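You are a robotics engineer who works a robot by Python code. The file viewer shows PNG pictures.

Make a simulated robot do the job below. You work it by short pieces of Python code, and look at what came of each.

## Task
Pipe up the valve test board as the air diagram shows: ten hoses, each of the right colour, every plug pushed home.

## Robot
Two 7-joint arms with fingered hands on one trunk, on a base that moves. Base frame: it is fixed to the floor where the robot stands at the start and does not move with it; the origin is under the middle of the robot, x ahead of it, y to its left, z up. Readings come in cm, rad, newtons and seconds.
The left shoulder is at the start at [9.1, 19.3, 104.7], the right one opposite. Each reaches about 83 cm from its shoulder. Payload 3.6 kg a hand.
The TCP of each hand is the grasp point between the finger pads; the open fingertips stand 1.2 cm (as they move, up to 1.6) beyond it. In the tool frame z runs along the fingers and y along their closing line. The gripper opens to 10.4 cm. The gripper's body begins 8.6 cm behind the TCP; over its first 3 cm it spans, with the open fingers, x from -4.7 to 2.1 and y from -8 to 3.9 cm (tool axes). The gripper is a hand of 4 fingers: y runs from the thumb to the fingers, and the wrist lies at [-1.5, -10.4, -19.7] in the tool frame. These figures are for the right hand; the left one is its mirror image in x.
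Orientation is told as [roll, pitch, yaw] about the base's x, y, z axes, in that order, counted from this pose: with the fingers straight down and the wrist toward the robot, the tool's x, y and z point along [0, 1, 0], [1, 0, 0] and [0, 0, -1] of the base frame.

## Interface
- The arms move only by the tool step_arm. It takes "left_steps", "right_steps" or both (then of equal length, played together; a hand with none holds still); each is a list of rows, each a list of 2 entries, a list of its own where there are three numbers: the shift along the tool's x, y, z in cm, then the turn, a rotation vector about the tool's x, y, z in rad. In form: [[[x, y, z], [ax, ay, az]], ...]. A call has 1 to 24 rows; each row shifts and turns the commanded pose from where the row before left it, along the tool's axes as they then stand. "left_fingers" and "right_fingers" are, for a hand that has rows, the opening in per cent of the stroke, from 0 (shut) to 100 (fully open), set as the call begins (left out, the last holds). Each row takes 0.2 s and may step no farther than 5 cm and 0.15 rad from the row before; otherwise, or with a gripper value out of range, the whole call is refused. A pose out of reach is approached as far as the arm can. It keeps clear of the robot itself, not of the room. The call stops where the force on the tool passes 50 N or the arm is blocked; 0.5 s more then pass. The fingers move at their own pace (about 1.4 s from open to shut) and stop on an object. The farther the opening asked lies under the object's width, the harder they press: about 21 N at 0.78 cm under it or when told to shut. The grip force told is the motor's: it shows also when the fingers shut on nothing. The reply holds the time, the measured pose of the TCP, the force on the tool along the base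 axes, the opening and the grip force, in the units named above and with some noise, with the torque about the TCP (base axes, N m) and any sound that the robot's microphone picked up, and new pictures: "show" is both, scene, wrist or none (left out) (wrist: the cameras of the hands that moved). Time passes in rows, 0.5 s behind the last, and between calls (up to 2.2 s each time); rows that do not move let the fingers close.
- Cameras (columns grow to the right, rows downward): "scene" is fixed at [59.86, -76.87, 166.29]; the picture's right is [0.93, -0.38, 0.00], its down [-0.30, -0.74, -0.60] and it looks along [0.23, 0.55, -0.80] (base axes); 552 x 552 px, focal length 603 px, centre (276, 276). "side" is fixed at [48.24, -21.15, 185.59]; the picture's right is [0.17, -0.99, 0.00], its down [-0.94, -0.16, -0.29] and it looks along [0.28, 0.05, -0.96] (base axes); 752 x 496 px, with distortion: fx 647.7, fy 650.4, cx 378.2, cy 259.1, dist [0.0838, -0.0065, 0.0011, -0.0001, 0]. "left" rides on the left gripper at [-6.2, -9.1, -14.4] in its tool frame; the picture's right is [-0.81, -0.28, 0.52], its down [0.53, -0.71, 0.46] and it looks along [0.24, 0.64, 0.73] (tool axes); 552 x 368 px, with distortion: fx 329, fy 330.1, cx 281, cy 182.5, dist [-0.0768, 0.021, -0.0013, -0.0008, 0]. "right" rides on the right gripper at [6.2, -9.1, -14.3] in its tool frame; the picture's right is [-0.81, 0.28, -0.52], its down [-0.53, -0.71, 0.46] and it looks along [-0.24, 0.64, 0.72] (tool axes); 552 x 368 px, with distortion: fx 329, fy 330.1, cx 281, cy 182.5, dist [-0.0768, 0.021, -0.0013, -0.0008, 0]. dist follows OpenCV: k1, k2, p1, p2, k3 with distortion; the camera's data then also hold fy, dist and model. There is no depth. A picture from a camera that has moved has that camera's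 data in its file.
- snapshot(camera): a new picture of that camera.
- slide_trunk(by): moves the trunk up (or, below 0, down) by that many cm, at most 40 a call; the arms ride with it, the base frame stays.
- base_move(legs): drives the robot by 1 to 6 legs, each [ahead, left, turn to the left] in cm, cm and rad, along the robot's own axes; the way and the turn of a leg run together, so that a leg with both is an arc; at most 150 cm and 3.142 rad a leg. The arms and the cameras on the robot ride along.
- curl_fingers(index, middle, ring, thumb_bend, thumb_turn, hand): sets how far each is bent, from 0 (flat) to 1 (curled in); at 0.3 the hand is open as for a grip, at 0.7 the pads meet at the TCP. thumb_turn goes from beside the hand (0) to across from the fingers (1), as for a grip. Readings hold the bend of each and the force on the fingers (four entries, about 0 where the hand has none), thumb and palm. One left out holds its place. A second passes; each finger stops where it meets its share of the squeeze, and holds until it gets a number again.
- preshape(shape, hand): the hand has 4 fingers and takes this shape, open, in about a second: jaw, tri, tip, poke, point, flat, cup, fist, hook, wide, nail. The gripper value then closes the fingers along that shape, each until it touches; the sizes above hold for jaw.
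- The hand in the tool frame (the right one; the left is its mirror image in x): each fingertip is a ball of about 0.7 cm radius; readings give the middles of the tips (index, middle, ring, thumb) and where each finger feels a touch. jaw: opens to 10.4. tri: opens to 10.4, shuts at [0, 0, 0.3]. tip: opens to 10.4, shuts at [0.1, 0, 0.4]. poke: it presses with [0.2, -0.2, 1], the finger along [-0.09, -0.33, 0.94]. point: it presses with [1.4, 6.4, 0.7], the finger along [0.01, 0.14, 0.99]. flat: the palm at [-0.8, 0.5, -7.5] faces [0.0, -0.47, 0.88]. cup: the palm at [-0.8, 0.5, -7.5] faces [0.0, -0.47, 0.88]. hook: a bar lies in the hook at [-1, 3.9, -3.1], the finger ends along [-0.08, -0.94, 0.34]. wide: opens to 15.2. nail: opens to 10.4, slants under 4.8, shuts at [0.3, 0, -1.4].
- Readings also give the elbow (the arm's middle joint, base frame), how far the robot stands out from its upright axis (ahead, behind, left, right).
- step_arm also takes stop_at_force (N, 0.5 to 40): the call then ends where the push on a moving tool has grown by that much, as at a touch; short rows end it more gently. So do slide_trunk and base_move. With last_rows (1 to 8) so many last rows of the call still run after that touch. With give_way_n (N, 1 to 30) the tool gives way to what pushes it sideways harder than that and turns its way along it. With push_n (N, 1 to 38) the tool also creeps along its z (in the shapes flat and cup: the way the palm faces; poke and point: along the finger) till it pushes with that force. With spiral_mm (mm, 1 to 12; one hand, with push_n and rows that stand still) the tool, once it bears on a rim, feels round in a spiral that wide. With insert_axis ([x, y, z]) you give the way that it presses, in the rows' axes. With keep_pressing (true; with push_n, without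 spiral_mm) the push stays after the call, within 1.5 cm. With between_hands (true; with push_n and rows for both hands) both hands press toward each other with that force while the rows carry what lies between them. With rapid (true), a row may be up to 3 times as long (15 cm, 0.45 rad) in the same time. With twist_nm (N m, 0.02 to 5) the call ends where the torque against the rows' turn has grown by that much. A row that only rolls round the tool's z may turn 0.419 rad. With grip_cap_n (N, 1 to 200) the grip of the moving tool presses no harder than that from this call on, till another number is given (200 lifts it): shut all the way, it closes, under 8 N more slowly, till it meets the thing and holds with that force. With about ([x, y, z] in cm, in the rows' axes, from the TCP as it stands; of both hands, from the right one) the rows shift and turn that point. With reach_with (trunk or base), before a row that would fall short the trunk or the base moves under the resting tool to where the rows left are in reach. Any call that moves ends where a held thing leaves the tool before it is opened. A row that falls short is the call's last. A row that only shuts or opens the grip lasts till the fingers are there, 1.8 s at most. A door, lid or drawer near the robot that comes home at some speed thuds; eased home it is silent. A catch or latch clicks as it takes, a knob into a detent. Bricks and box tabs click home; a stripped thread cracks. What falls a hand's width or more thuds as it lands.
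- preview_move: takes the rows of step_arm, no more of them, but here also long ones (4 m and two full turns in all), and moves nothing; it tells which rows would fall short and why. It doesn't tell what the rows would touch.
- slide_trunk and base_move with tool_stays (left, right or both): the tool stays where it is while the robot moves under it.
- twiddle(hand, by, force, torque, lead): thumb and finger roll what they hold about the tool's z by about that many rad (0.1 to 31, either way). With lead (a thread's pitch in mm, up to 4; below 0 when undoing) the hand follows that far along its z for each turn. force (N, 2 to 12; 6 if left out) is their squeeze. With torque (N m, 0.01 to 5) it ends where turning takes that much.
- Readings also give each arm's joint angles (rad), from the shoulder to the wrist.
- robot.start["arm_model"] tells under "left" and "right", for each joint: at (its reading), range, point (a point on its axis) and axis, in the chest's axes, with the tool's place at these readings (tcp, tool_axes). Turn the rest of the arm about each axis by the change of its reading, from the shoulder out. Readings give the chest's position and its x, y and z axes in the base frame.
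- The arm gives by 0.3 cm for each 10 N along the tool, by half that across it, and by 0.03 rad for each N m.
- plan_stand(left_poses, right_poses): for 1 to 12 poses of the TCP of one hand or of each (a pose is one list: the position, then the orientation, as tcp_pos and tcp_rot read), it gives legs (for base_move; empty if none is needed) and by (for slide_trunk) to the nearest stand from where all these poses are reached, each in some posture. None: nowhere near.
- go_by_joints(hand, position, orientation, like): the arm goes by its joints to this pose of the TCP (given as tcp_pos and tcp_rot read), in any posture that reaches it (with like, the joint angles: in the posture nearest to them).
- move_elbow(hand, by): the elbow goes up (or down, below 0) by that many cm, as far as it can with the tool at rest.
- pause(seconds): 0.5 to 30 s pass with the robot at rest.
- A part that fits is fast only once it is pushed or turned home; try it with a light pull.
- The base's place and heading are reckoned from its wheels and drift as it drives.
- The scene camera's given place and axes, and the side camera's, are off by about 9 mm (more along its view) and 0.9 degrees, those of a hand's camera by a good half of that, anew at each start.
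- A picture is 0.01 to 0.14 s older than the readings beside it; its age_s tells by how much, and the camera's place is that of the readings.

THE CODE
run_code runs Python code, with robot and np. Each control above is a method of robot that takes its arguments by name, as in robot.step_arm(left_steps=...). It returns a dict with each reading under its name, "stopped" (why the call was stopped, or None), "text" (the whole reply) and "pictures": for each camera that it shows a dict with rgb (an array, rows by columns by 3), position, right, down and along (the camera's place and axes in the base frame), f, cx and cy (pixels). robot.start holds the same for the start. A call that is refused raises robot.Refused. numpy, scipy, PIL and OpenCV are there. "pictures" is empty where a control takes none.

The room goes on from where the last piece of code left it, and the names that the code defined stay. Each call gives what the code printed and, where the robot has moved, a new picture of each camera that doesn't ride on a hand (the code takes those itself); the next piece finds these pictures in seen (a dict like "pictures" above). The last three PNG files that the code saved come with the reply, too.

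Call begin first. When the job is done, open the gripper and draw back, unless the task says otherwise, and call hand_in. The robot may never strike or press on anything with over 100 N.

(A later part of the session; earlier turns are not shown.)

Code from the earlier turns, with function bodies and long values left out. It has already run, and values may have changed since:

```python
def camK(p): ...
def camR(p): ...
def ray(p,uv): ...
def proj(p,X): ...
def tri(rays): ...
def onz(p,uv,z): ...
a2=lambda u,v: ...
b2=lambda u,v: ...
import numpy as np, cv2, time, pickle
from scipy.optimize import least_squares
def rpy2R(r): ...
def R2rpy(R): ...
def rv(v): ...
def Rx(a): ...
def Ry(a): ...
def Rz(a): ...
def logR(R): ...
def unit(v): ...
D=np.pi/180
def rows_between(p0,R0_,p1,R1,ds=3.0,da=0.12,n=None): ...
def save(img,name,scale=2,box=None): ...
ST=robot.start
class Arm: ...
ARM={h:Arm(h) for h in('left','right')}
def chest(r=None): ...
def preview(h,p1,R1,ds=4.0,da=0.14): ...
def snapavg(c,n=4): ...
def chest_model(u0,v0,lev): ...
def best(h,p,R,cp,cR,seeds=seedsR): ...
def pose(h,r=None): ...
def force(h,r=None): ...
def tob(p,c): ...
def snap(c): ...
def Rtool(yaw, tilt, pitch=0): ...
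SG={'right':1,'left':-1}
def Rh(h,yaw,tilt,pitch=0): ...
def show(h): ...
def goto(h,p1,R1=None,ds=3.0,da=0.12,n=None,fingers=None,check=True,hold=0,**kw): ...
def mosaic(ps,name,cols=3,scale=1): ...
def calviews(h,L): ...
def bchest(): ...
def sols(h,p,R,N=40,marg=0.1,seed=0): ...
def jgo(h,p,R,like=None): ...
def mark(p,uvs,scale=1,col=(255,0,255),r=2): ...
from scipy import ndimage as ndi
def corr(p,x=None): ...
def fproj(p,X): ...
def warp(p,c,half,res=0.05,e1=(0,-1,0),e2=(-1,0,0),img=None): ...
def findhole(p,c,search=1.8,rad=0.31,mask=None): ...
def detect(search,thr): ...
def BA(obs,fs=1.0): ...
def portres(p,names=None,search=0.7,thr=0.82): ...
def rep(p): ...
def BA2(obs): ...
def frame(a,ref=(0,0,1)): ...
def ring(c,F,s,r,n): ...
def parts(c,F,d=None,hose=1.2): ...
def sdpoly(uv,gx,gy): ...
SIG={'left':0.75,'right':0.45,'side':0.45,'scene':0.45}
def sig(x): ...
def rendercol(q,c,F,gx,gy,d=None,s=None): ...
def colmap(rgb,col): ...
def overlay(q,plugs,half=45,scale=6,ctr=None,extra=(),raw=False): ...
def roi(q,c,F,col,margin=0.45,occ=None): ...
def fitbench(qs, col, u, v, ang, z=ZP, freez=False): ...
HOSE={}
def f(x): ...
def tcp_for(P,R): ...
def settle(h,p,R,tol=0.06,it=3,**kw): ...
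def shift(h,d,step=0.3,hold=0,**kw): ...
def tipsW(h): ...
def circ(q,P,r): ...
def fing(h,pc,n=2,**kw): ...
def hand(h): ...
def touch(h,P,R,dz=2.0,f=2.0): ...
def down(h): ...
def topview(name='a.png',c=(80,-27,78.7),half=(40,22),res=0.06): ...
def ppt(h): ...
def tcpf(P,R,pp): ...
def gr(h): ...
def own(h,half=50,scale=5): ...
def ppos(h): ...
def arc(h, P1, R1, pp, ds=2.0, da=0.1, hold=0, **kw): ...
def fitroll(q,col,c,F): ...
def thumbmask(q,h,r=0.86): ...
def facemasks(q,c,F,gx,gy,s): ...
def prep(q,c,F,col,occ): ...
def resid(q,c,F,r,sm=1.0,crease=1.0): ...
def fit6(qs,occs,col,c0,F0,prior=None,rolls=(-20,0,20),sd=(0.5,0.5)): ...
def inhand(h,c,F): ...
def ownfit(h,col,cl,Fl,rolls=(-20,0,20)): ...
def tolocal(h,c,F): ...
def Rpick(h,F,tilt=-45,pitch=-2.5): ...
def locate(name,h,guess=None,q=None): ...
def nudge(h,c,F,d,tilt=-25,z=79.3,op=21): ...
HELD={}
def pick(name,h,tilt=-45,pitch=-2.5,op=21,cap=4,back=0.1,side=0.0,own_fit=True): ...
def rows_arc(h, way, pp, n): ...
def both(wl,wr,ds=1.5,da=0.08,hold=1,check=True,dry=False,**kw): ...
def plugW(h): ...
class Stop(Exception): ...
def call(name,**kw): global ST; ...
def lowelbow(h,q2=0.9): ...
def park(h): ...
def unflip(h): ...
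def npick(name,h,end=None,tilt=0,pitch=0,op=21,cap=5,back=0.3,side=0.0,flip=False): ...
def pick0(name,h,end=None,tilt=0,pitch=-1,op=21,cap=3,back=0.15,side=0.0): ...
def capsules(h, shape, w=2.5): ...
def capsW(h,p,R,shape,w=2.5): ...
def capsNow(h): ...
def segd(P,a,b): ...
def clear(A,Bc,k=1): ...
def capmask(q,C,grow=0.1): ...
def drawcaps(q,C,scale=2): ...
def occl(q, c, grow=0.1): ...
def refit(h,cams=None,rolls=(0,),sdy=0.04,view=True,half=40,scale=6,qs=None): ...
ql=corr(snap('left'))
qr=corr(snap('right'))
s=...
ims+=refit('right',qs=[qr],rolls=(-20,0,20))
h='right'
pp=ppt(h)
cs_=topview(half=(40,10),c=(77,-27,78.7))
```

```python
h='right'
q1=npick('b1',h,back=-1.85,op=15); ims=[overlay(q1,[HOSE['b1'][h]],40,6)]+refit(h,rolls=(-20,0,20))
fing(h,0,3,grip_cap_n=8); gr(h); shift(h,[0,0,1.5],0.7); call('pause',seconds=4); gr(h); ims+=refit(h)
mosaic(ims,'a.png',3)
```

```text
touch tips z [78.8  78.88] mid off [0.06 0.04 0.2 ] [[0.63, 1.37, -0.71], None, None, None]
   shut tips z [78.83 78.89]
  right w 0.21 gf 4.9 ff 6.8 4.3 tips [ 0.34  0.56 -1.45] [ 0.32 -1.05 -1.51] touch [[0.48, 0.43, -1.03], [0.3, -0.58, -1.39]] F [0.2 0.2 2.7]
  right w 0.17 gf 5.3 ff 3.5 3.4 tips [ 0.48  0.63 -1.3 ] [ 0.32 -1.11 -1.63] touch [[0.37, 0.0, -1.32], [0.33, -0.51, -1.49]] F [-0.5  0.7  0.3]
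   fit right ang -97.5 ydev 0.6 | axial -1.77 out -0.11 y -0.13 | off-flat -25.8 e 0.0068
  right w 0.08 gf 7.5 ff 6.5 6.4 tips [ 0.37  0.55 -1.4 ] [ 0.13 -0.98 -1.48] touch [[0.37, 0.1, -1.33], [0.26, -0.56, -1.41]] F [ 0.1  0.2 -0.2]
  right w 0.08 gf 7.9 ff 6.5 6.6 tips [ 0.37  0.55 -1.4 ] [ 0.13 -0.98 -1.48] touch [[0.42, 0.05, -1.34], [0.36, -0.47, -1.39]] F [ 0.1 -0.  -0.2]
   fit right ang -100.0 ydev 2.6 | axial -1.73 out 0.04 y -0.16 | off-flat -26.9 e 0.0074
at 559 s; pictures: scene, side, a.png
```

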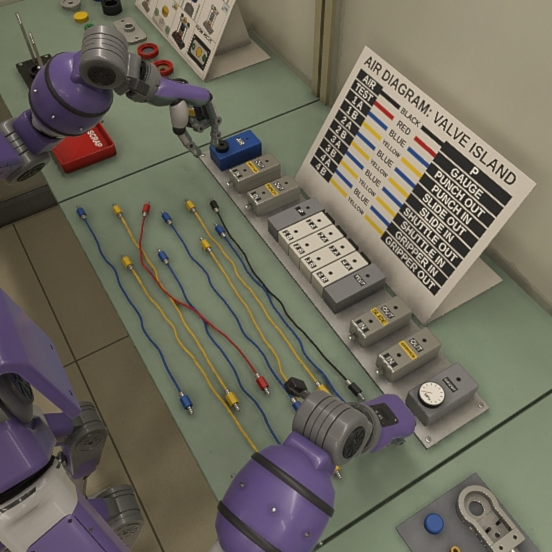

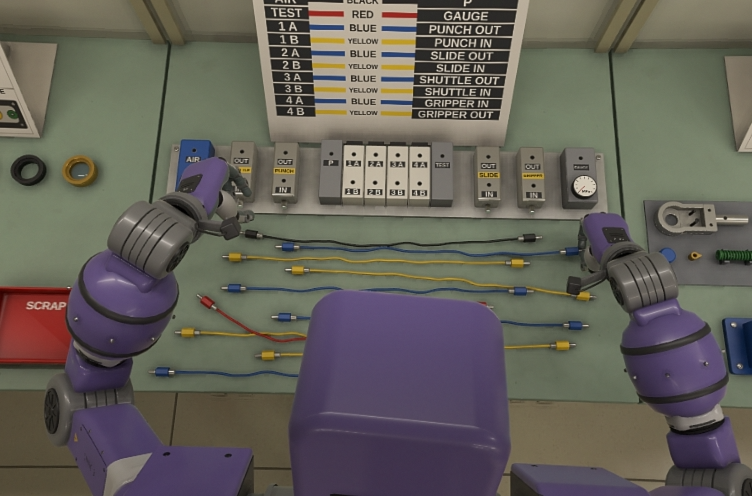

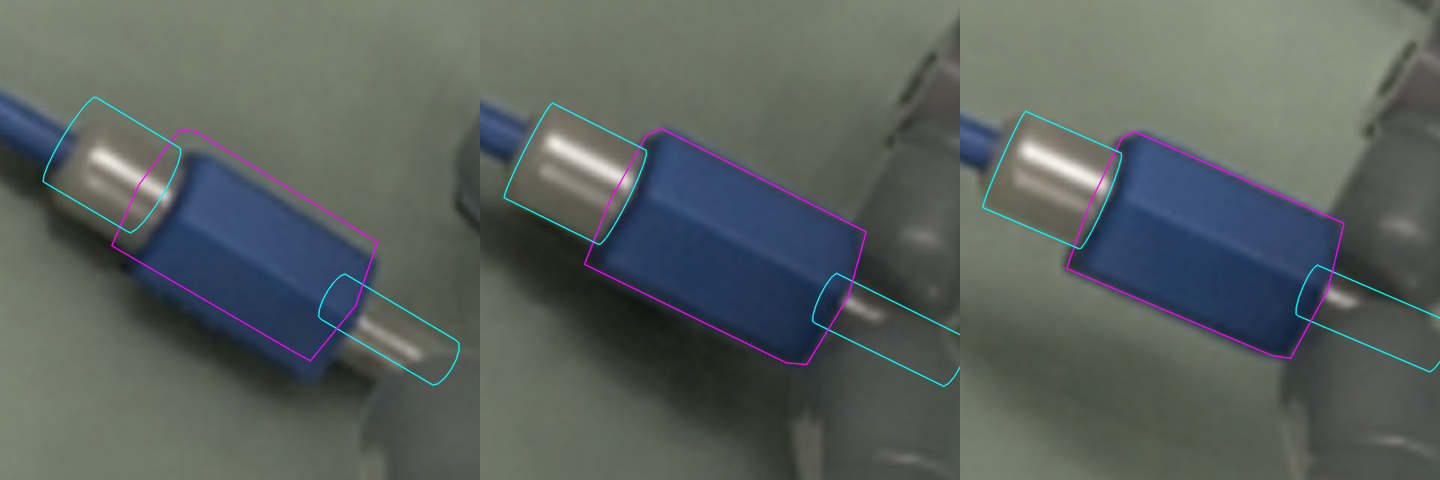

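```python
lib14=r'''
OTH={'left':'right','right':'left'}
def RB(h,a,y,t=47):
    a=unit(a); y=unit(np.array(y)-np.dot(y,a)*a); m=np.cross(y,a); s=SG[h]*np.sin(t*D); c=np.cos(t*D)
    return np.c_[s*a+c*m,y,c*a-s*m]
def Rins(h,yaw,t=47): return RB(h,(0,0,-1),(np.cos(yaw*D),SG[h]*np.sin(yaw*D),0),t)
PPT=np.array([0,0,0.35])
'''
open('lib14.py','w').write(lib14); exec(lib14)
A=capsNow('right'); c,F=plugW('right'); print(c,F[:,2])
for pit in(-40,-30,-15,0,30):
    y=rv(F[:,2]*pit*D)@np.array([1.,0,0]); R=RB('left',F[:,2],y); Bc=capsW('left',c-0.1*F[:,2]-R@PPT,R,'tip',3.4)
    print(pit,y.round(2),clear(A,Bc,3),'lowest',min((min(a[2],b[2])-r-c[2],n) for n,a,b,r in Bc))
seedsB=[np.array([1.2,0.4,-0.5,1.5,0.8,-1.0,0.5]),np.array([1.2,0.4,-0.5,1.5,1.5,-1.0,-1]),np.array([1.5,0.6,-1.2,1.5,2.0,-1.0,-1.0]),np.array([1.8,0.4,-1.5,1.2,1.5,-1.0,0])]
cp0,cR0=bchest()
def ikq(h,P,R,cp,cR,pp=PPT):
    for q0 in seedsB:
        q,e,a=ARM[h].ik(cR.T@(np.array(P)-R@pp-cp),cR.T@R,q0,marg=0.1,it=50)
        if e<0.1 and a<0.01: return q
for lev,(cp,cR) in(('now',(cp0,cR0)),('low',(cp0+[1.7,0,-9.3],Ry(35.5*D)))):
  for dv in(0,6,12,18,24,30):
    s='%s across %2d '%(lev,dv)
    for yaw in(60,75,90,105):
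        s+=' y%d:'%yaw+''.join('Y' if ikq('left',(u,cp[1]-dv,z),Rins('left',yaw),cp,cR) is not None else '.' for u,z in((95,83.6),(95,90),(89.8,83.6)))
    for pit in(-30,30):
        s+=' H%d:'%pit+''.join('Y' if ikq('left',(u,cp[1]-dv,83),RB('left',(0,-1,0),rv([0,-pit*D,0])@np.array([1.,0,0])),cp,cR) is not None else '.' for u in(72,80))
    print(s)
print(ikq('left',(95,cp0[1]-6,83.6),Rins('left',90),cp0,cR0))
```

```text
[ 78.772 -59.504  80.929] [ 0.039 -0.984  0.171]
-40 [ 0.77 -0.12 -0.63] [(0.56, 't0', 't0'), (0.71, 't1', 't0'), (0.79, 'i0', 'i0')] lowest (np.float64(-2.1043977728155454), 'r2')
-30 [ 0.87 -0.09 -0.49] [(0.46, 't0', 't0'), (0.57, 't1', 't0'), (0.69, 'i0', 'i0')] lowest (np.float64(-1.599293782276348), 'r2')
-15 [ 0.97 -0.05 -0.25] [(0.37, 't0', 't0'), (0.47, 't1', 't0'), (0.55, 'i0', 'i0')] lowest (np.float64(-1.1057835499310187), 'i0')
0 [1. 0. 0.] [(0.18, 'cam', 'cam'), (0.39, 't0', 't0'), (0.45, 'i0', 'i0')] lowest (np.float64(-0.775322507841679), 't0')
30 [0.87 0.08 0.49] [(0.55, 'i0', 'i0'), (0.64, 't0', 't0'), (0.92, 'i1', 'i0')] lowest (np.float64(-1.6436293581676722), 't0')
now across  0  y60:YYY y75:YYY y90:YYY y105:YYY H-30:YY H30:YY
now across  6  y60:YYY y75:YYY y90:YYY y105:YYY H-30:YY H30:YY
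now across 12  y60:YYY y75:YYY y90:YYY y105:YYY H-30:YY H30:YY
now across 18  y60:YYY y75:YYY y90:YYY y105:YYY H-30:YY H30:YY
now across 24  y60:... y75:.YY y90:YYY y105:YYY H-30:YY H30:YY
now across 30  y60:... y75:... y90:... y105:..Y H-30:YY H30:YY
low across  0  y60:YYY y75:YYY y90:YYY y105:YYY H-30:YY H30:.Y
low across  6  y60:YYY y75:YYY y90:YYY y105:YYY H-30:YY H30:.Y
low across 12  y60:YYY y75:YYY y90:YYY y105:YYY H-30:YY H30:YY
low across 18  y60:YYY y75:YYY y90:YYY y105:YYY H-30:YY H30:YY
low across 24  y60:... y75:YYY y90:YYY y105:YYY H-30:YY H30:YY
low across 30  y60:... y75:... y90:..Y y105:..Y H-30:YY H30:YY
[ 1.497  0.322 -1.154  1.397  0.787 -0.665 -0.832]
at 559 s; pictures: none, as the robot has not moved
```

```python
lib15=r'''
def present(A,P,head=None,pitch=0,ds=2.0,via=None):
    # carry the stem-held plug so that its body centre is at P, level, stem along heading
    c,F=plugW(A); a=F[:,2]; tp,tR=pose(A)
    hd=np.arctan2(a[1],a[0]) if head is None else head*D
    a1=np.array([np.cos(hd)*np.cos(pitch*D),np.sin(hd)*np.cos(pitch*D),np.sin(pitch*D)])
    Rw=Rz(hd-np.arctan2(a[1],a[0])); a0=Rw@a; ax=np.cross(a0,a1); Rw=rv(unit(ax)*np.arcsin(min(1,np.linalg.norm(ax))))@Rw if np.linalg.norm(ax)>1e-6 else Rw
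    R=Rw@tR; Pp=np.array(P)+Rw@(ppos(A)-c); w=(via or [])+[(Pp,R)]
    both(w if A=='left' else None,w if A=='right' else None,ds=ds,da=0.1,hold=2)
def flaty(Bh,F,az=30):
    a=F[:,2]; y0=unit(np.cross([0,0,1],a))*(-SG[Bh]); up=np.cross(a,y0)*(-SG[Bh]); up*=np.sign(up[2])
    want=y0*np.cos(az*D)+up*np.sin(az*D)
    ns=[F@np.array([np.cos(t),np.sin(t),0]) for t in np.radians(np.arange(30,390,60))]
    y=max(ns,key=lambda n:n@want); return y,np.arctan2(y@up,y@y0)/D
def lateralfit(q,col,c0,F0,sd_los=0.08,sd_ang=0.05):
    los=unit(c0-q['position'])
    return fit6([q],[occl(q,c0)],col,c0,F0,prior=lambda c,F:[(c-c0)@los/sd_los*3],rolls=(0,),sd=(0.5,sd_ang/3))
def approach(A,t=47,az=30,back=0.1,dist=2.5):
    Bh=OTH[A]; c,F=plugW(A); y,azz=flaty(Bh,F,az); R=RB(Bh,F[:,2],y,t); print('   azimuth %.0f'%azz)
    if ST[Bh+'_shape']!='tip': call('preshape',shape='tip',hand=Bh)
    fing(Bh,24,1,grip_cap_n=5); pp=ppt(Bh)+[0,0.08,0]; P=c-back*F[:,2]
    n=unit(R[:,2]-(R[:,2]@F[:,2])*F[:,2]); d=unit(n+R[:,2])
    cl=min(clear(capsNow(A),capsW(Bh,P-d*s-R@pp,R,'tip',3.7))[0] for s in(0,1.5,3,6,9)); print('   clearance',cl)
    if cl[0]<0: raise Stop('clearance')
    return Bh,R,P,d,pp
'''
open('lib15.py','w').write(lib15); exec(lib15)
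A='right'
present(A,(78,-53,83.5)); gr(A); ims=refit(A)
Bh,R,P,d,pp=approach(A)
both([(P-d*9+[0,4,0],R)],None,ds=3,da=0.13)
arc(Bh,P-d*2.5,R,pp,hold=2); show(Bh); print(ST['left_elbow'])
ims+=refit(A); c,F=plugW(A)
q=corr(snap(Bh)); c2,F2,e=lateralfit(q,'blue',c,F); print(c2-c,logR(F2@F.T)/D,e)
ims+=[overlay(q,[(c,F)],40,6),overlay(q,[(c2,F2)],40,6)]
mosaic(ims,'a.png',4); mosaic([q,corr(snap(A))],'b.png',2,1.4)
```

```text
right w 0.07 gf 7.4 ff 6.3 6.2 tips [ 0.36  0.58 -1.43] [ 0.39 -1.   -1.5 ] touch [[0.48, 0.08, -1.36], [0.27, -0.54, -1.36]] F [-0.4  0.3  0.1]
   fit right ang -99.1 ydev 2.1 | axial -1.82 out -0.04 y -0.19 | off-flat -28.1 e 0.0056
   azimuth 28
   clearance (0.64, 't0', 't0')
left pos [ 76.63 -51.92  85.91] tilt,pitch,yaw [-41.9 -27.8   1.5] F [-0.2 -0.6  0. ] w 2.57 gf 0.2 q [ 0.87 -0.03 -1.05  1.75 -0.5  -0.85  1.42]
[49.57, -6.19, 85.13]
   fit right ang -103.4 ydev 2.5 | axial -1.72 out 0.27 y 0.00 | off-flat 24.2 e 0.0088
[ 0.056 -0.04   0.1  ] [-0.082  2.636 -0.171] 0.009961460359984225
at 565 s; pictures: scene, side, a.png, b.png
```

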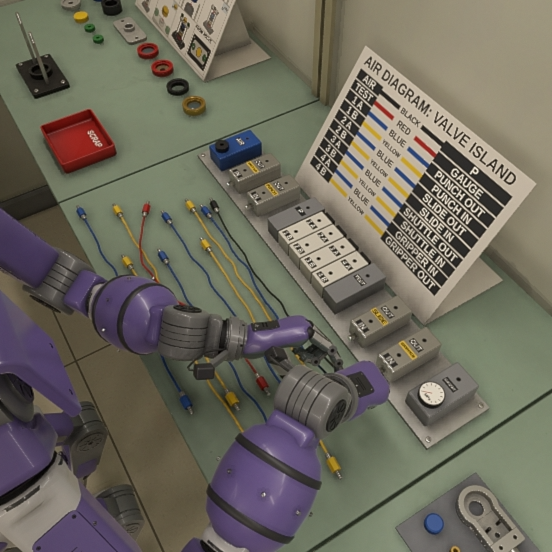

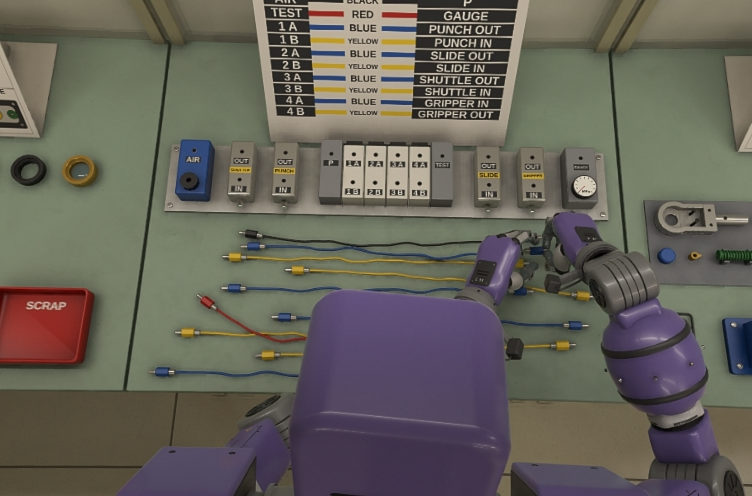

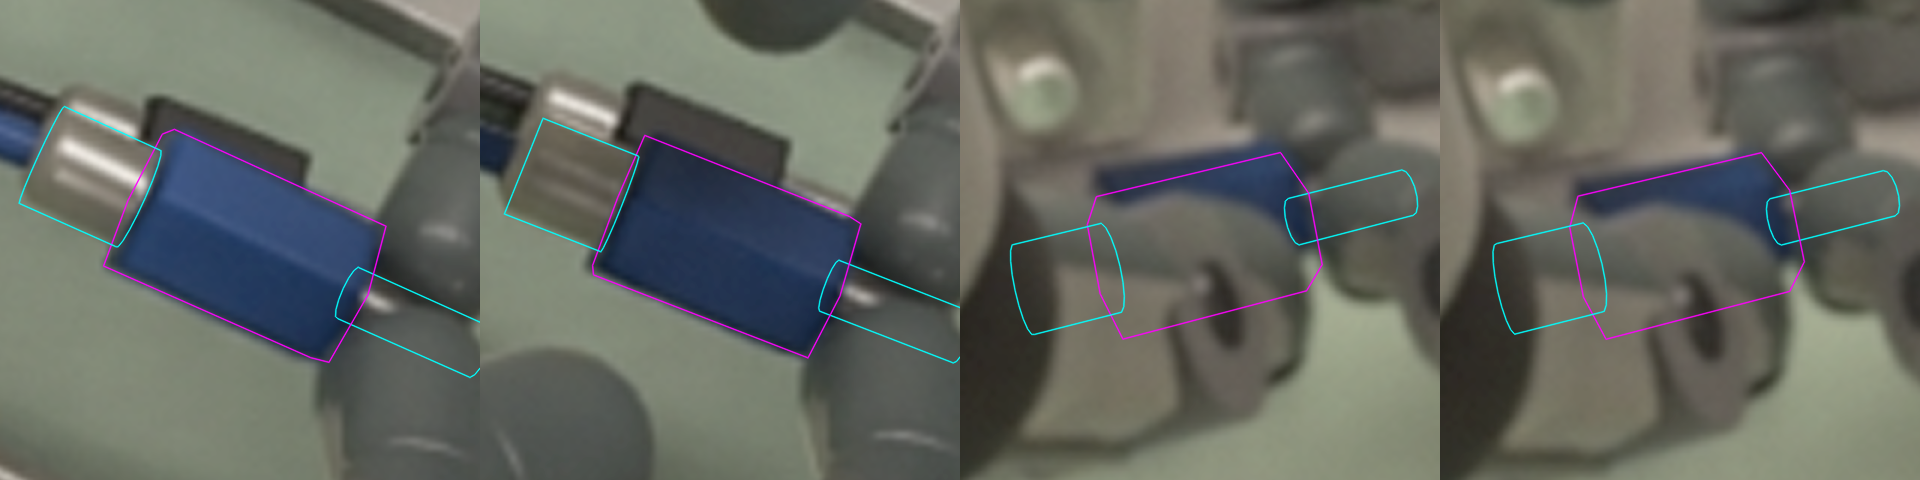

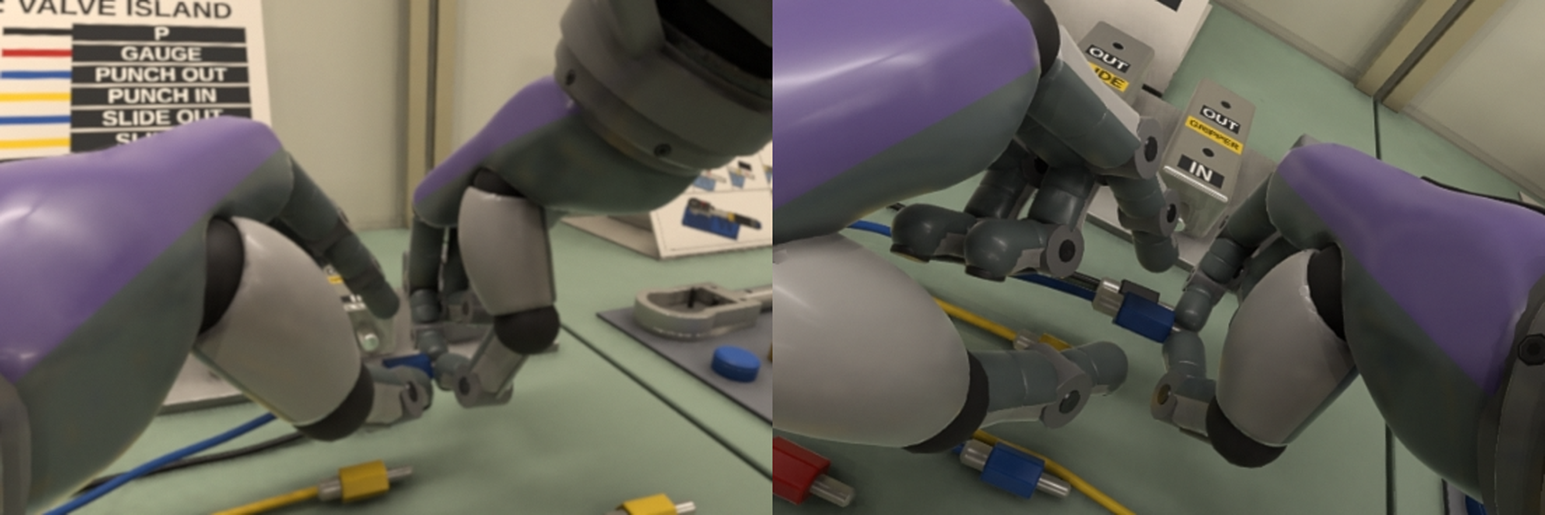

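```python
lib16=r'''
def refit(h,cams=None,rolls=(0,),sdy=0.006,half=40,scale=6,qs=None,yoff=0.03,sd=(0.5,0.5)):
    qs=qs or [corr(snap(c)) for c in (cams or [h])]; c0,F0=plugW(h); tp,tR=pose(h); y=tR[:,1]; P=ppos(h)+yoff*y
    occ=[occl(q,c0) for q in qs]
    c,F,e=fit6(qs,occ,HELD[h]['col'],c0,F0,prior=lambda c,F:(c+((P-c)@F[:,2])*F[:,2]-P)@y/sdy,rolls=rolls,sd=sd)
    HELD[h]['cl']=tR.T@(c-tp); HELD[h]['Fl']=tR.T@F; print('   fit',h,inhand(h,c,F),'e %.4f'%e)
    return [overlay(q,[(c,F)],half,scale) for q in qs]
def armclear(h):
    cp,cR=bchest(); P=cp+ARM[h].fk(ST[h+'_joint angles'],True)[2]@cR.T; out=9e9
    for s,r in((0,5.2),(.2,5),(.45,7),(.6,7.5),(.75,7),(1,5)):
        X=P[3]+(P[5]-P[3])*s; out=min(out,np.hypot(max(0,55-X[0]),max(0,X[2]-78))-r)
    return round(out,1)
'''
open('lib16.py','w').write(lib16); exec(lib16)
print(armclear('left'),armclear('right'))
call('move_elbow',hand='left',by=6); print(armclear('left')); show('left')
ims=refit(A,rolls=(0,10)); c,F=plugW(A)
y,azz=flaty(Bh,F,30); R=RB(Bh,F[:,2],y,47); P=c-0.1*F[:,2]; pp=ppt(Bh)+[0,0.03,0]
arc(Bh,P,R,pp,ds=0.8,hold=2); gr(A)
c,F=plugW(A); P=c-0.1*F[:,2]; settle(Bh,P-R@pp,R,tol=0.07)
c,F=plugW(A); print(inhand(Bh,c,F))
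qa=corr(snap(A)); qb=corr(snap(Bh)); t=tipsW(Bh); ex=lambda q:[circ(q,t[0],0.62),circ(q,t[1],0.76)]
c2,F2,e=lateralfit(qb,'blue',c,F); print(inhand(Bh,c2,F2),e)
mosaic([overlay(qa,[(c,F)],50,6,extra=ex(qa)),overlay(qb,[(c,F)],50,6,extra=ex(qb)),overlay(qb,[(c2,F2)],50,6)],'a.png',3)
```

```text
3.8 11.4
6.8
left pos [ 76.66 -51.9   85.95] tilt,pitch,yaw [-42.6 -27.8   1.8] F [-0.2  0.9  0.3] w 2.57 gf 0.1 q [ 1.28  0.1  -1.46  1.75 -0.44 -1.05  1.94]
   fit right ang -103.6 ydev 2.8 | axial -1.72 out 0.18 y -0.05 | off-flat 23.9 e 0.0086
  right w 0.03 gf 8.6 ff 6.0 6.2 tips [ 0.36  0.58 -1.43] [ 0.39 -1.   -1.5 ] touch [[0.36, 0.1, -1.27], [0.26, -0.45, -1.4]] F [ 0.   0.1 -0. ]
ang 47.2 ydev 0.2 | axial 0.13 out -0.06 y 0.01 | off-flat 0.1
ang 43.0 ydev -2.2 | axial 0.17 out 0.07 y 0.41 | off-flat 5.7 0.009702733945701314
at 568 s; pictures: scene, side, a.png
```

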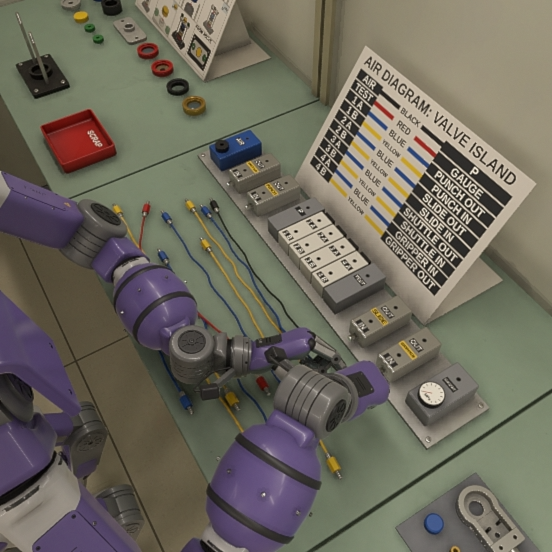

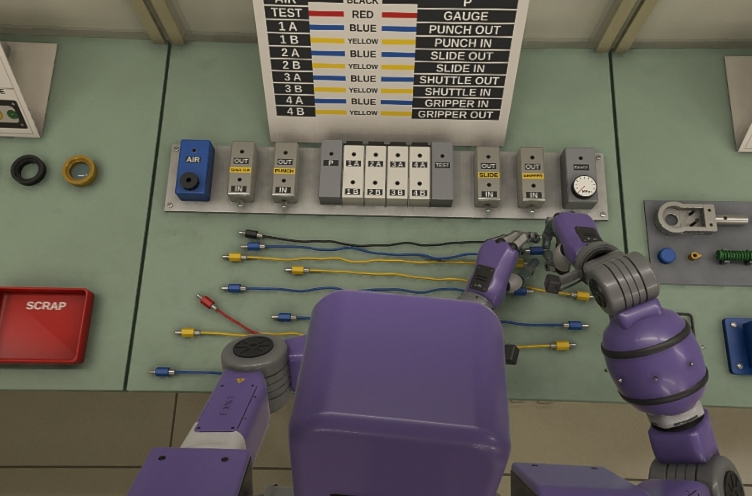

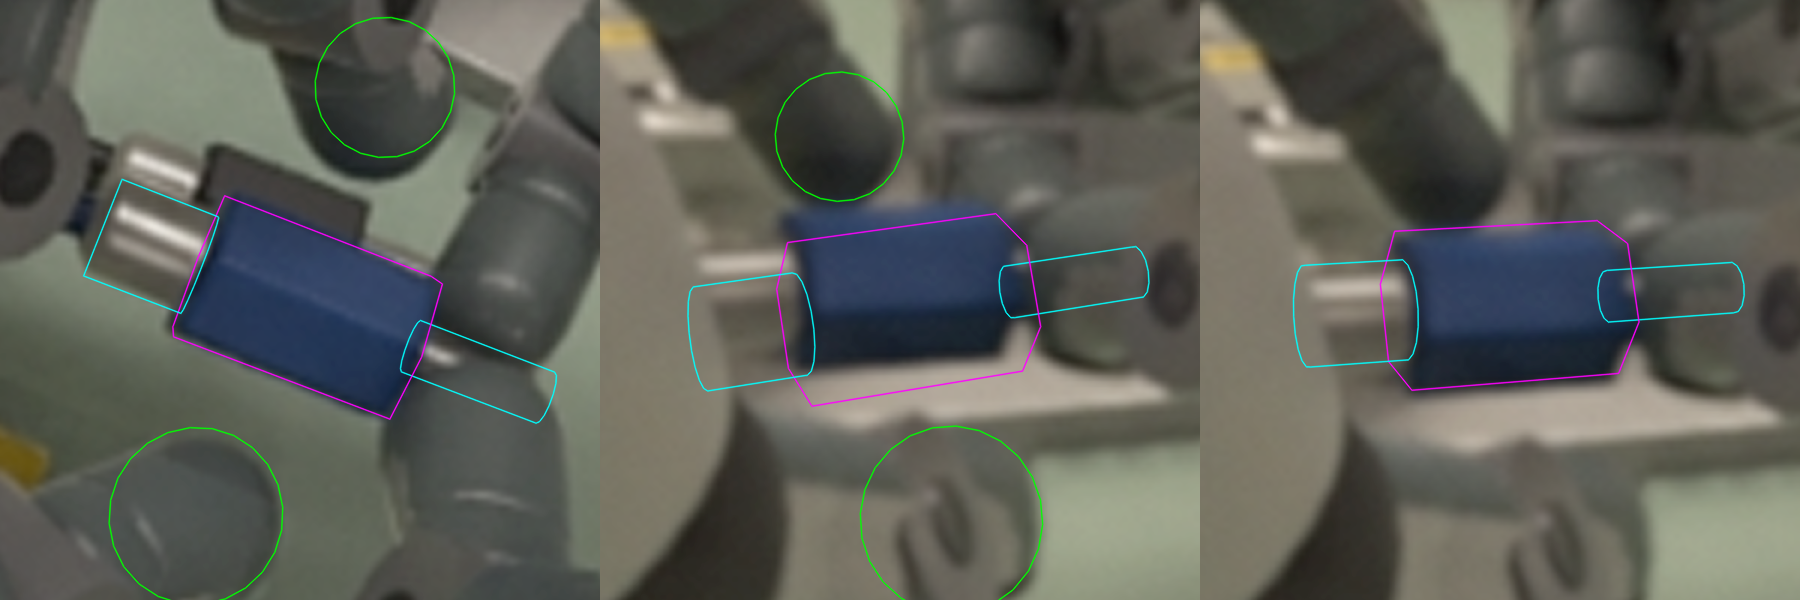

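```python
shift(Bh,pose(Bh)[1][:,1]*0.25,0.3,hold=1)
fing(Bh,0,4,grip_cap_n=3); gr(Bh); gr(A)
c,F=plugW(A); cl,Fl=tolocal(Bh,c+pose(Bh)[1][:,1]*0.25,F); HELD[Bh]=dict(HELD[A],cl=cl,Fl=Fl)
ims=refit(Bh,half=45); qa=corr(snap(A)); t=tipsW(Bh); ims.append(overlay(qa,[(c,F)],45,6,extra=ex(qa)))
mosaic(ims,'a.png',2)
```

```text
left w 0.94 gf 3.5 ff 2.9 3.1 tips [0.01 1.07 0.38] [ 0.07 -1.32  0.3 ] touch [[-0.07, 0.63, 0.42], [-0.02, -0.65, 0.39]] F [-0.1  0.   0. ]
  right w 0.01 gf 8.4 ff 6.1 6.1 tips [ 0.36  0.58 -1.43] [ 0.39 -1.   -1.5 ] touch [[0.41, 0.1, -1.34], [0.27, -0.52, -1.4]] F [-0.1 -0.3 -0.3]
   fit left ang 32.0 ydev -0.1 | axial -0.13 out -0.42 y 0.03 | off-flat 3.5 e 0.0092
at 570 s; pictures: scene, side, a.png
```

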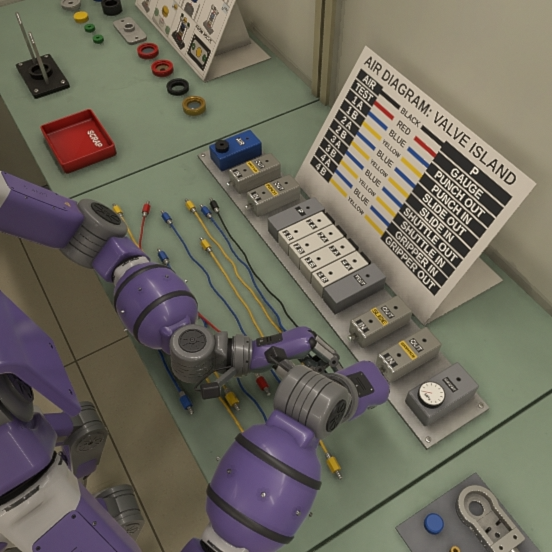

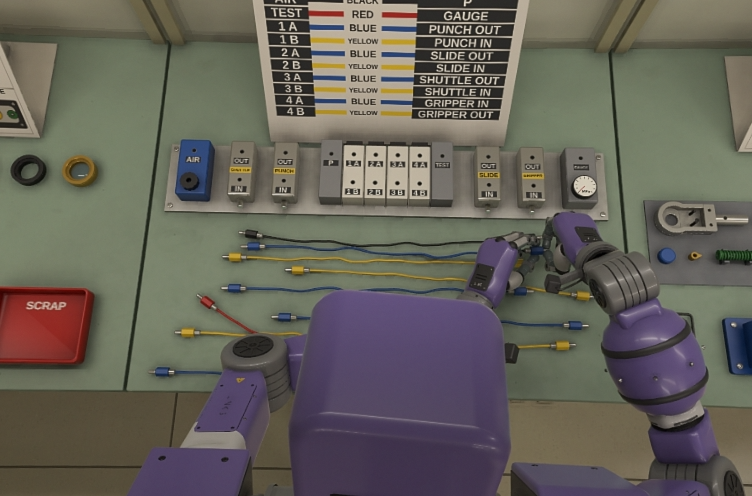

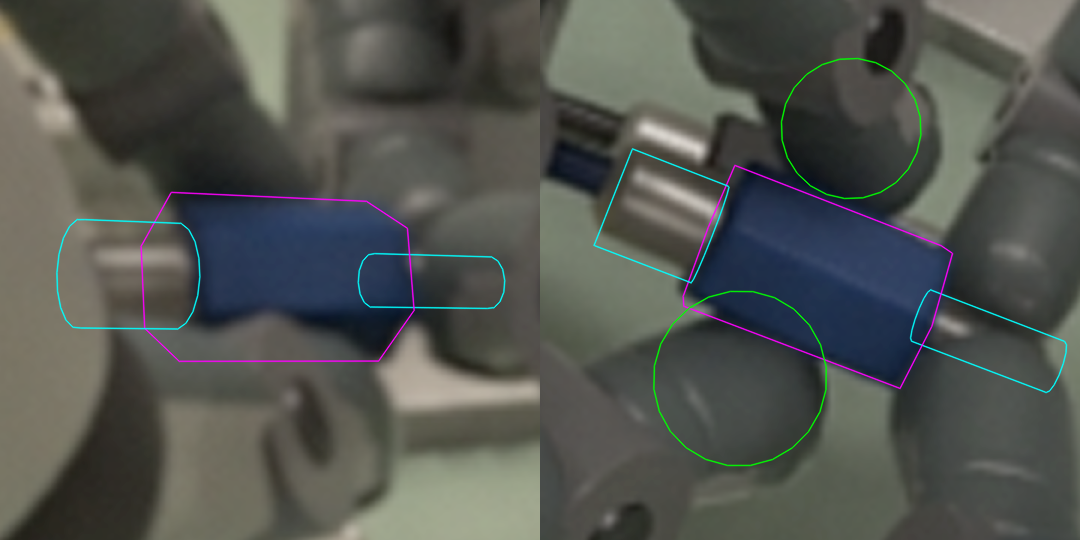

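```python
HELD[Bh]=dict(HELD[A],cl=cl,Fl=Fl)
fing(Bh,0,4,grip_cap_n=9); gr(Bh)
a=plugW(A)[1][:,2]
fing(A,16,2); HELD.pop(A); gr(Bh)
shift(A,a*3+[0,0,0.5],0.8); gr(Bh)
shift(A,a*4+[0,0,5],2); call('pause',seconds=5); gr(Bh)
qb=corr(snap(Bh)); qa=corr(snap(A)); c,F=plugW(Bh)
mosaic([overlay(qb,[(c,F)],45,6),overlay(qb,[(c,F)],45,6,raw=True),overlay(qa,[(c,F)],45,6)],'a.png',3)
```

```text
left w 0.89 gf 9.3 ff 7.9 7.9 tips [-0.05  0.97  0.49] [ 0.07 -1.32  0.3 ] touch [[-0.19, 0.55, 0.43], [0.04, -0.8, 0.34]] F [ 0.   0.4 -0.2]
  left w 0.89 gf 9.0 ff 8.0 8.1 tips [-0.19  1.    0.41] [ 0.07 -1.32  0.3 ] touch [[-0.16, 0.5, 0.4], [-0.05, -0.82, 0.3]] F [-0.   0.1  0. ]
  left w 0.89 gf 8.6 ff 7.8 8.0 tips [-0.19  1.    0.41] [-0.07 -1.29  0.32] touch [[-0.22, 0.48, 0.37], [-0.03, -0.79, 0.3]] F [ 0.7 -0.8 -0.7]
  left w 0.89 gf 9.1 ff 7.9 8.0 tips [-0.19  1.    0.41] [-0.07 -1.29  0.32] touch [[-0.2, 0.52, 0.44], [-0.08, -0.79, 0.26]] F [-0.  -0.1  0.1]
at 580 s; pictures: scene, side, a.png
```

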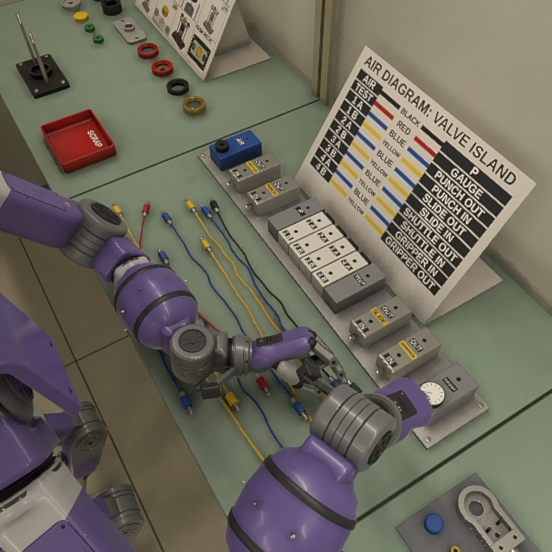

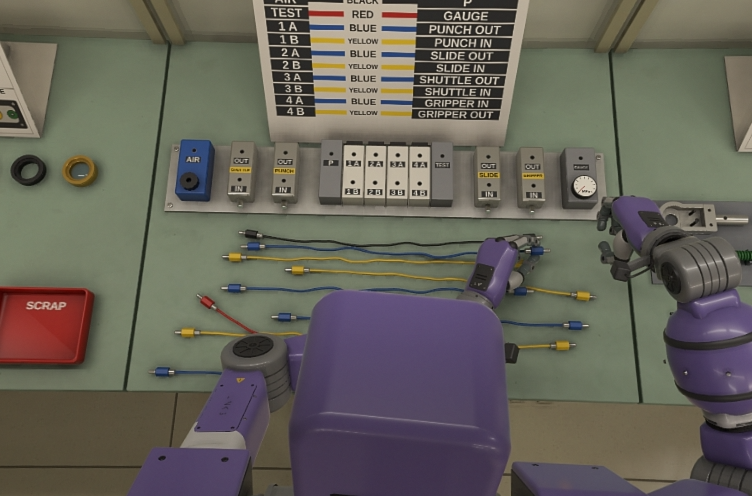

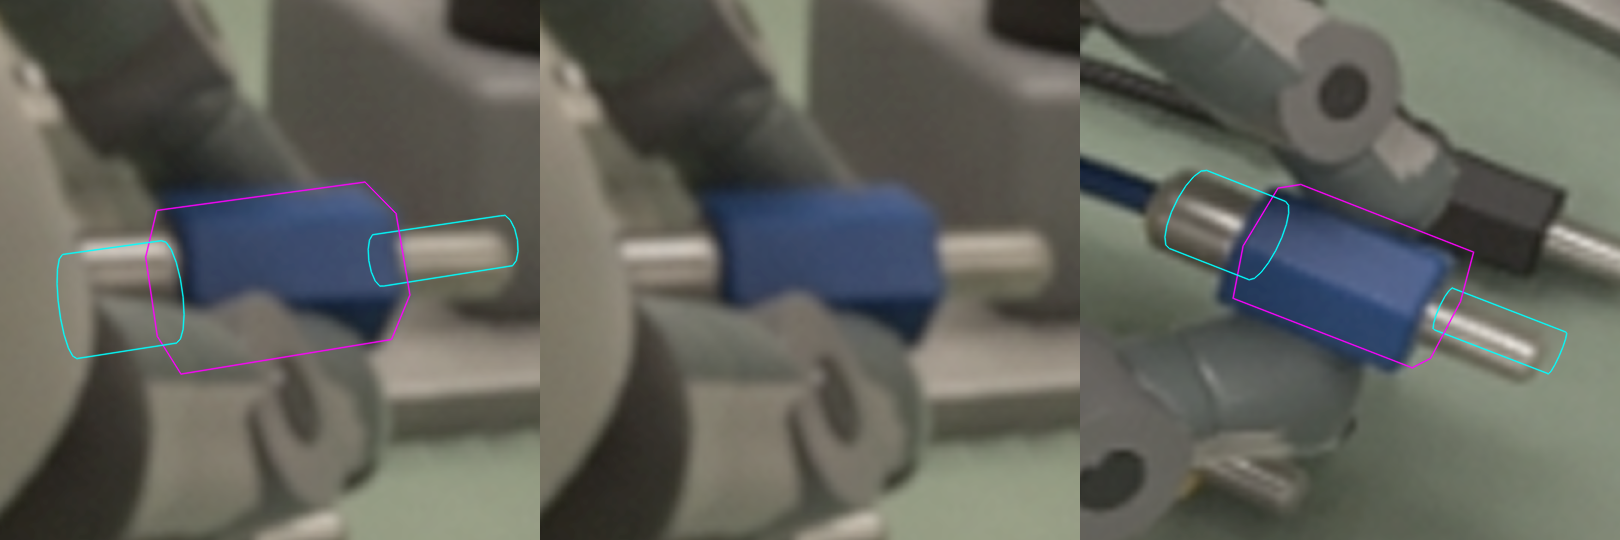

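```python
lib17=r'''
def colmap(rgb,col):
    f=rgb.astype(float);R,G,Bl=f[...,0],f[...,1],f[...,2];s=R+G+Bl+12
    if col=='blue': return np.clip(((Bl-R)/s+0.02)/0.13,0,1)
    if col=='yellow': return np.clip(((R-Bl)/s-0.09)/0.16,0,1)
    if col=='red': return np.clip(((R-G)/s-0.04)/0.16,0,1)
    if col=='black': return np.clip((BLK[0]-f.max(2))/BLK[1],0,1)
BLK=[80,30]
def rendercol(q,c,F,gx,gy,d=None,s=None,dil=0.0):
    s=s or SIG[q['cam']]; P=parts(c,F,d,hose=2.0)
    if np.dot(q['position']-c,F[:,2])>0: P=P[::-1]
    out=np.zeros(gx.shape)
    for n,X in P:
        col=n in('body','hose')
        m=sig(-(sdpoly(fproj(q,X),gx,gy)-(dil if col else -dil))/s); out=out*(1-m)+(m if col else 0)
    return out
def prep(q,c,F,col,occ):
    r=roi(q,c,F,col,occ=occ)
    if r is None or len(r[0])<20: return None
    gx,gy,m=r; L=q['rgb'].astype(float).max(2)[gy.astype(int),gx.astype(int)]
    cm=ndi.minimum_filter(colmap(q['rgb'],col),3 if q['cam']!='left' else 5)[gy.astype(int),gx.astype(int)]
    ins=(cm>0.7)&(sdpoly(fproj(q,parts(c,F)[1][1]),gx,gy)<0.5)
    return gx,gy,m,ins,L
def resid(q,c,F,r,sm=1.0,crease=1.0,dil=0.0):
    gx,gy,m,ins,L=r; s=SIG[q['cam']]*sm
    out=rendercol(q,c,F,gx,gy,s=s*0.8,dil=dil)-m
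    if crease and ins.sum()>30:
        M=facemasks(q,c,F,gx[ins],gy[ins],s)+1e-4; M/=M.sum(1,keepdims=True); y=L[ins]/L[ins].mean()
        w=np.linalg.solve(M.T@M+1e-2*np.eye(M.shape[1]),M.T@(y-1)); return np.r_[out,crease*2.5*(M@w+1-y)]
    return out
DIL={'left':0.6,'right':0.4,'side':0.3,'scene':0.3}
def fit6(qs,occs,col,c0,F0,prior=None,rolls=(0,),sd=(0.5,0.5),free=(),sdfree=0.2,occf=None):
    # free: indices of the views whose camera may shift sideways against the first
    best=None; n=len(qs)
    def cam(i,x):
        if i not in free: return qs[i]
        k=6+n+2*free.index(i); q=dict(qs[i]); q['position']=q['position']+x[k]*q['right']+x[k+1]*q['down']; return q
    d0=np.array([DIL[q['cam']] for q in qs])
    for phi in rolls:
        x=np.r_[0,0,0,0,0,phi*D,d0,np.zeros(2*len(free))]; mk=lambda x:(c0+x[:3],F0@rv([x[3],x[4],0])@Rz(x[5]))
        for sm in (2.5,1.3,1):
            rs=[prep(cam(i,x),*mk(x),col,occs[i]) for i in range(n)]
            def f(x):
                c,F=mk(x); o=[resid(cam(i,x),c,F,r,sm,dil=x[6+i]) for i,r in enumerate(rs) if r is not None]+[x[:3]/sd[0],x[3:5]/sd[1],(x[6:6+n]-d0)/0.15,x[6+n:]/sdfree]
                if prior: o.append(np.atleast_1d(prior(c,F)))
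                return np.concatenate(o)
            o=least_squares(f,x,loss='soft_l1',f_scale=0.3,x_scale=0.1,max_nfev=15,ftol=1e-4); x=o.x
        e=o.cost/len(o.fun)
        if best is None or e<best[0]: best=(e,)+mk(x)+([cam(i,x) for i in range(n)],x[6:])
    fit6.cams,fit6.extra=best[3],best[4]
    return best[1],best[2],best[0]
def touchmid(h):
    t=ST.get(h+'_touch')
    return (np.array(t[0])+np.array(t[3]))/2 if t and t[0] and t[3] else ppt(h)
def refit(h,cams=None,rolls=(0,),sdy=0.01,half=40,scale=6,qs=None,sd=(0.5,0.5),yoff=0.04):
    qs=qs or [corr(snap(c)) for c in (cams or [h])]; c0,F0=plugW(h); tp,tR=pose(h); y=tR[:,1]
    P=ppos(h)+y*(yoff+0.5*(touchmid(h)[1]-ppt(h)[1]-yoff))
    occ=[occl(q,c0,0.03) for q in qs]
    c,F,e=fit6(qs,occ,HELD[h]['col'],c0,F0,prior=lambda c,F:(c+((P-c)@F[:,2])*F[:,2]-P)@y/sdy,rolls=rolls,sd=sd,free=list(range(1,len(qs))))
    HELD[h]['cl']=tR.T@(c-tp); HELD[h]['Fl']=tR.T@F; print('   fit',h,inhand(h,c,F),'e %.4f'%e,fit6.extra.round(2))
    return [overlay(q,[(c,F)],half,scale) for q in fit6.cams]
'''
open('lib17.py','w').write(lib17); exec(lib17)
t=time.time()
ims=refit(Bh,qs=[qb]); ims+=refit(Bh,qs=[qb,qa]); print(time.time()-t)
c,F=plugW(Bh)
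def dbg(q,col,c):
    q2=dict(q); m=colmap(q['rgb'],col); o=occl(q,c,0.03); im=np.dstack([m*255,m*255,m*255]); im[o>0]=im[o>0]*0.5+[120,0,0]; q2['rgb']=im.astype(np.uint8); return q2
ims+=[overlay(dbg(q,'blue',c),[(c,F)],40,6) for q in (qb,qa)]
mosaic(ims,'a.png',3)
```

```text
fit left ang 35.3 ydev -0.8 | axial -0.19 out -0.36 y 0.03 | off-flat 0.4 e 0.0092 [0.2]
   fit left ang 37.6 ydev -2.7 | axial -0.16 out -0.38 y 0.03 | off-flat -0.4 e 0.0117 [-0.09  0.26 -0.15  0.04]
3.0340166091918945
at 580 s; pictures: a.png
```

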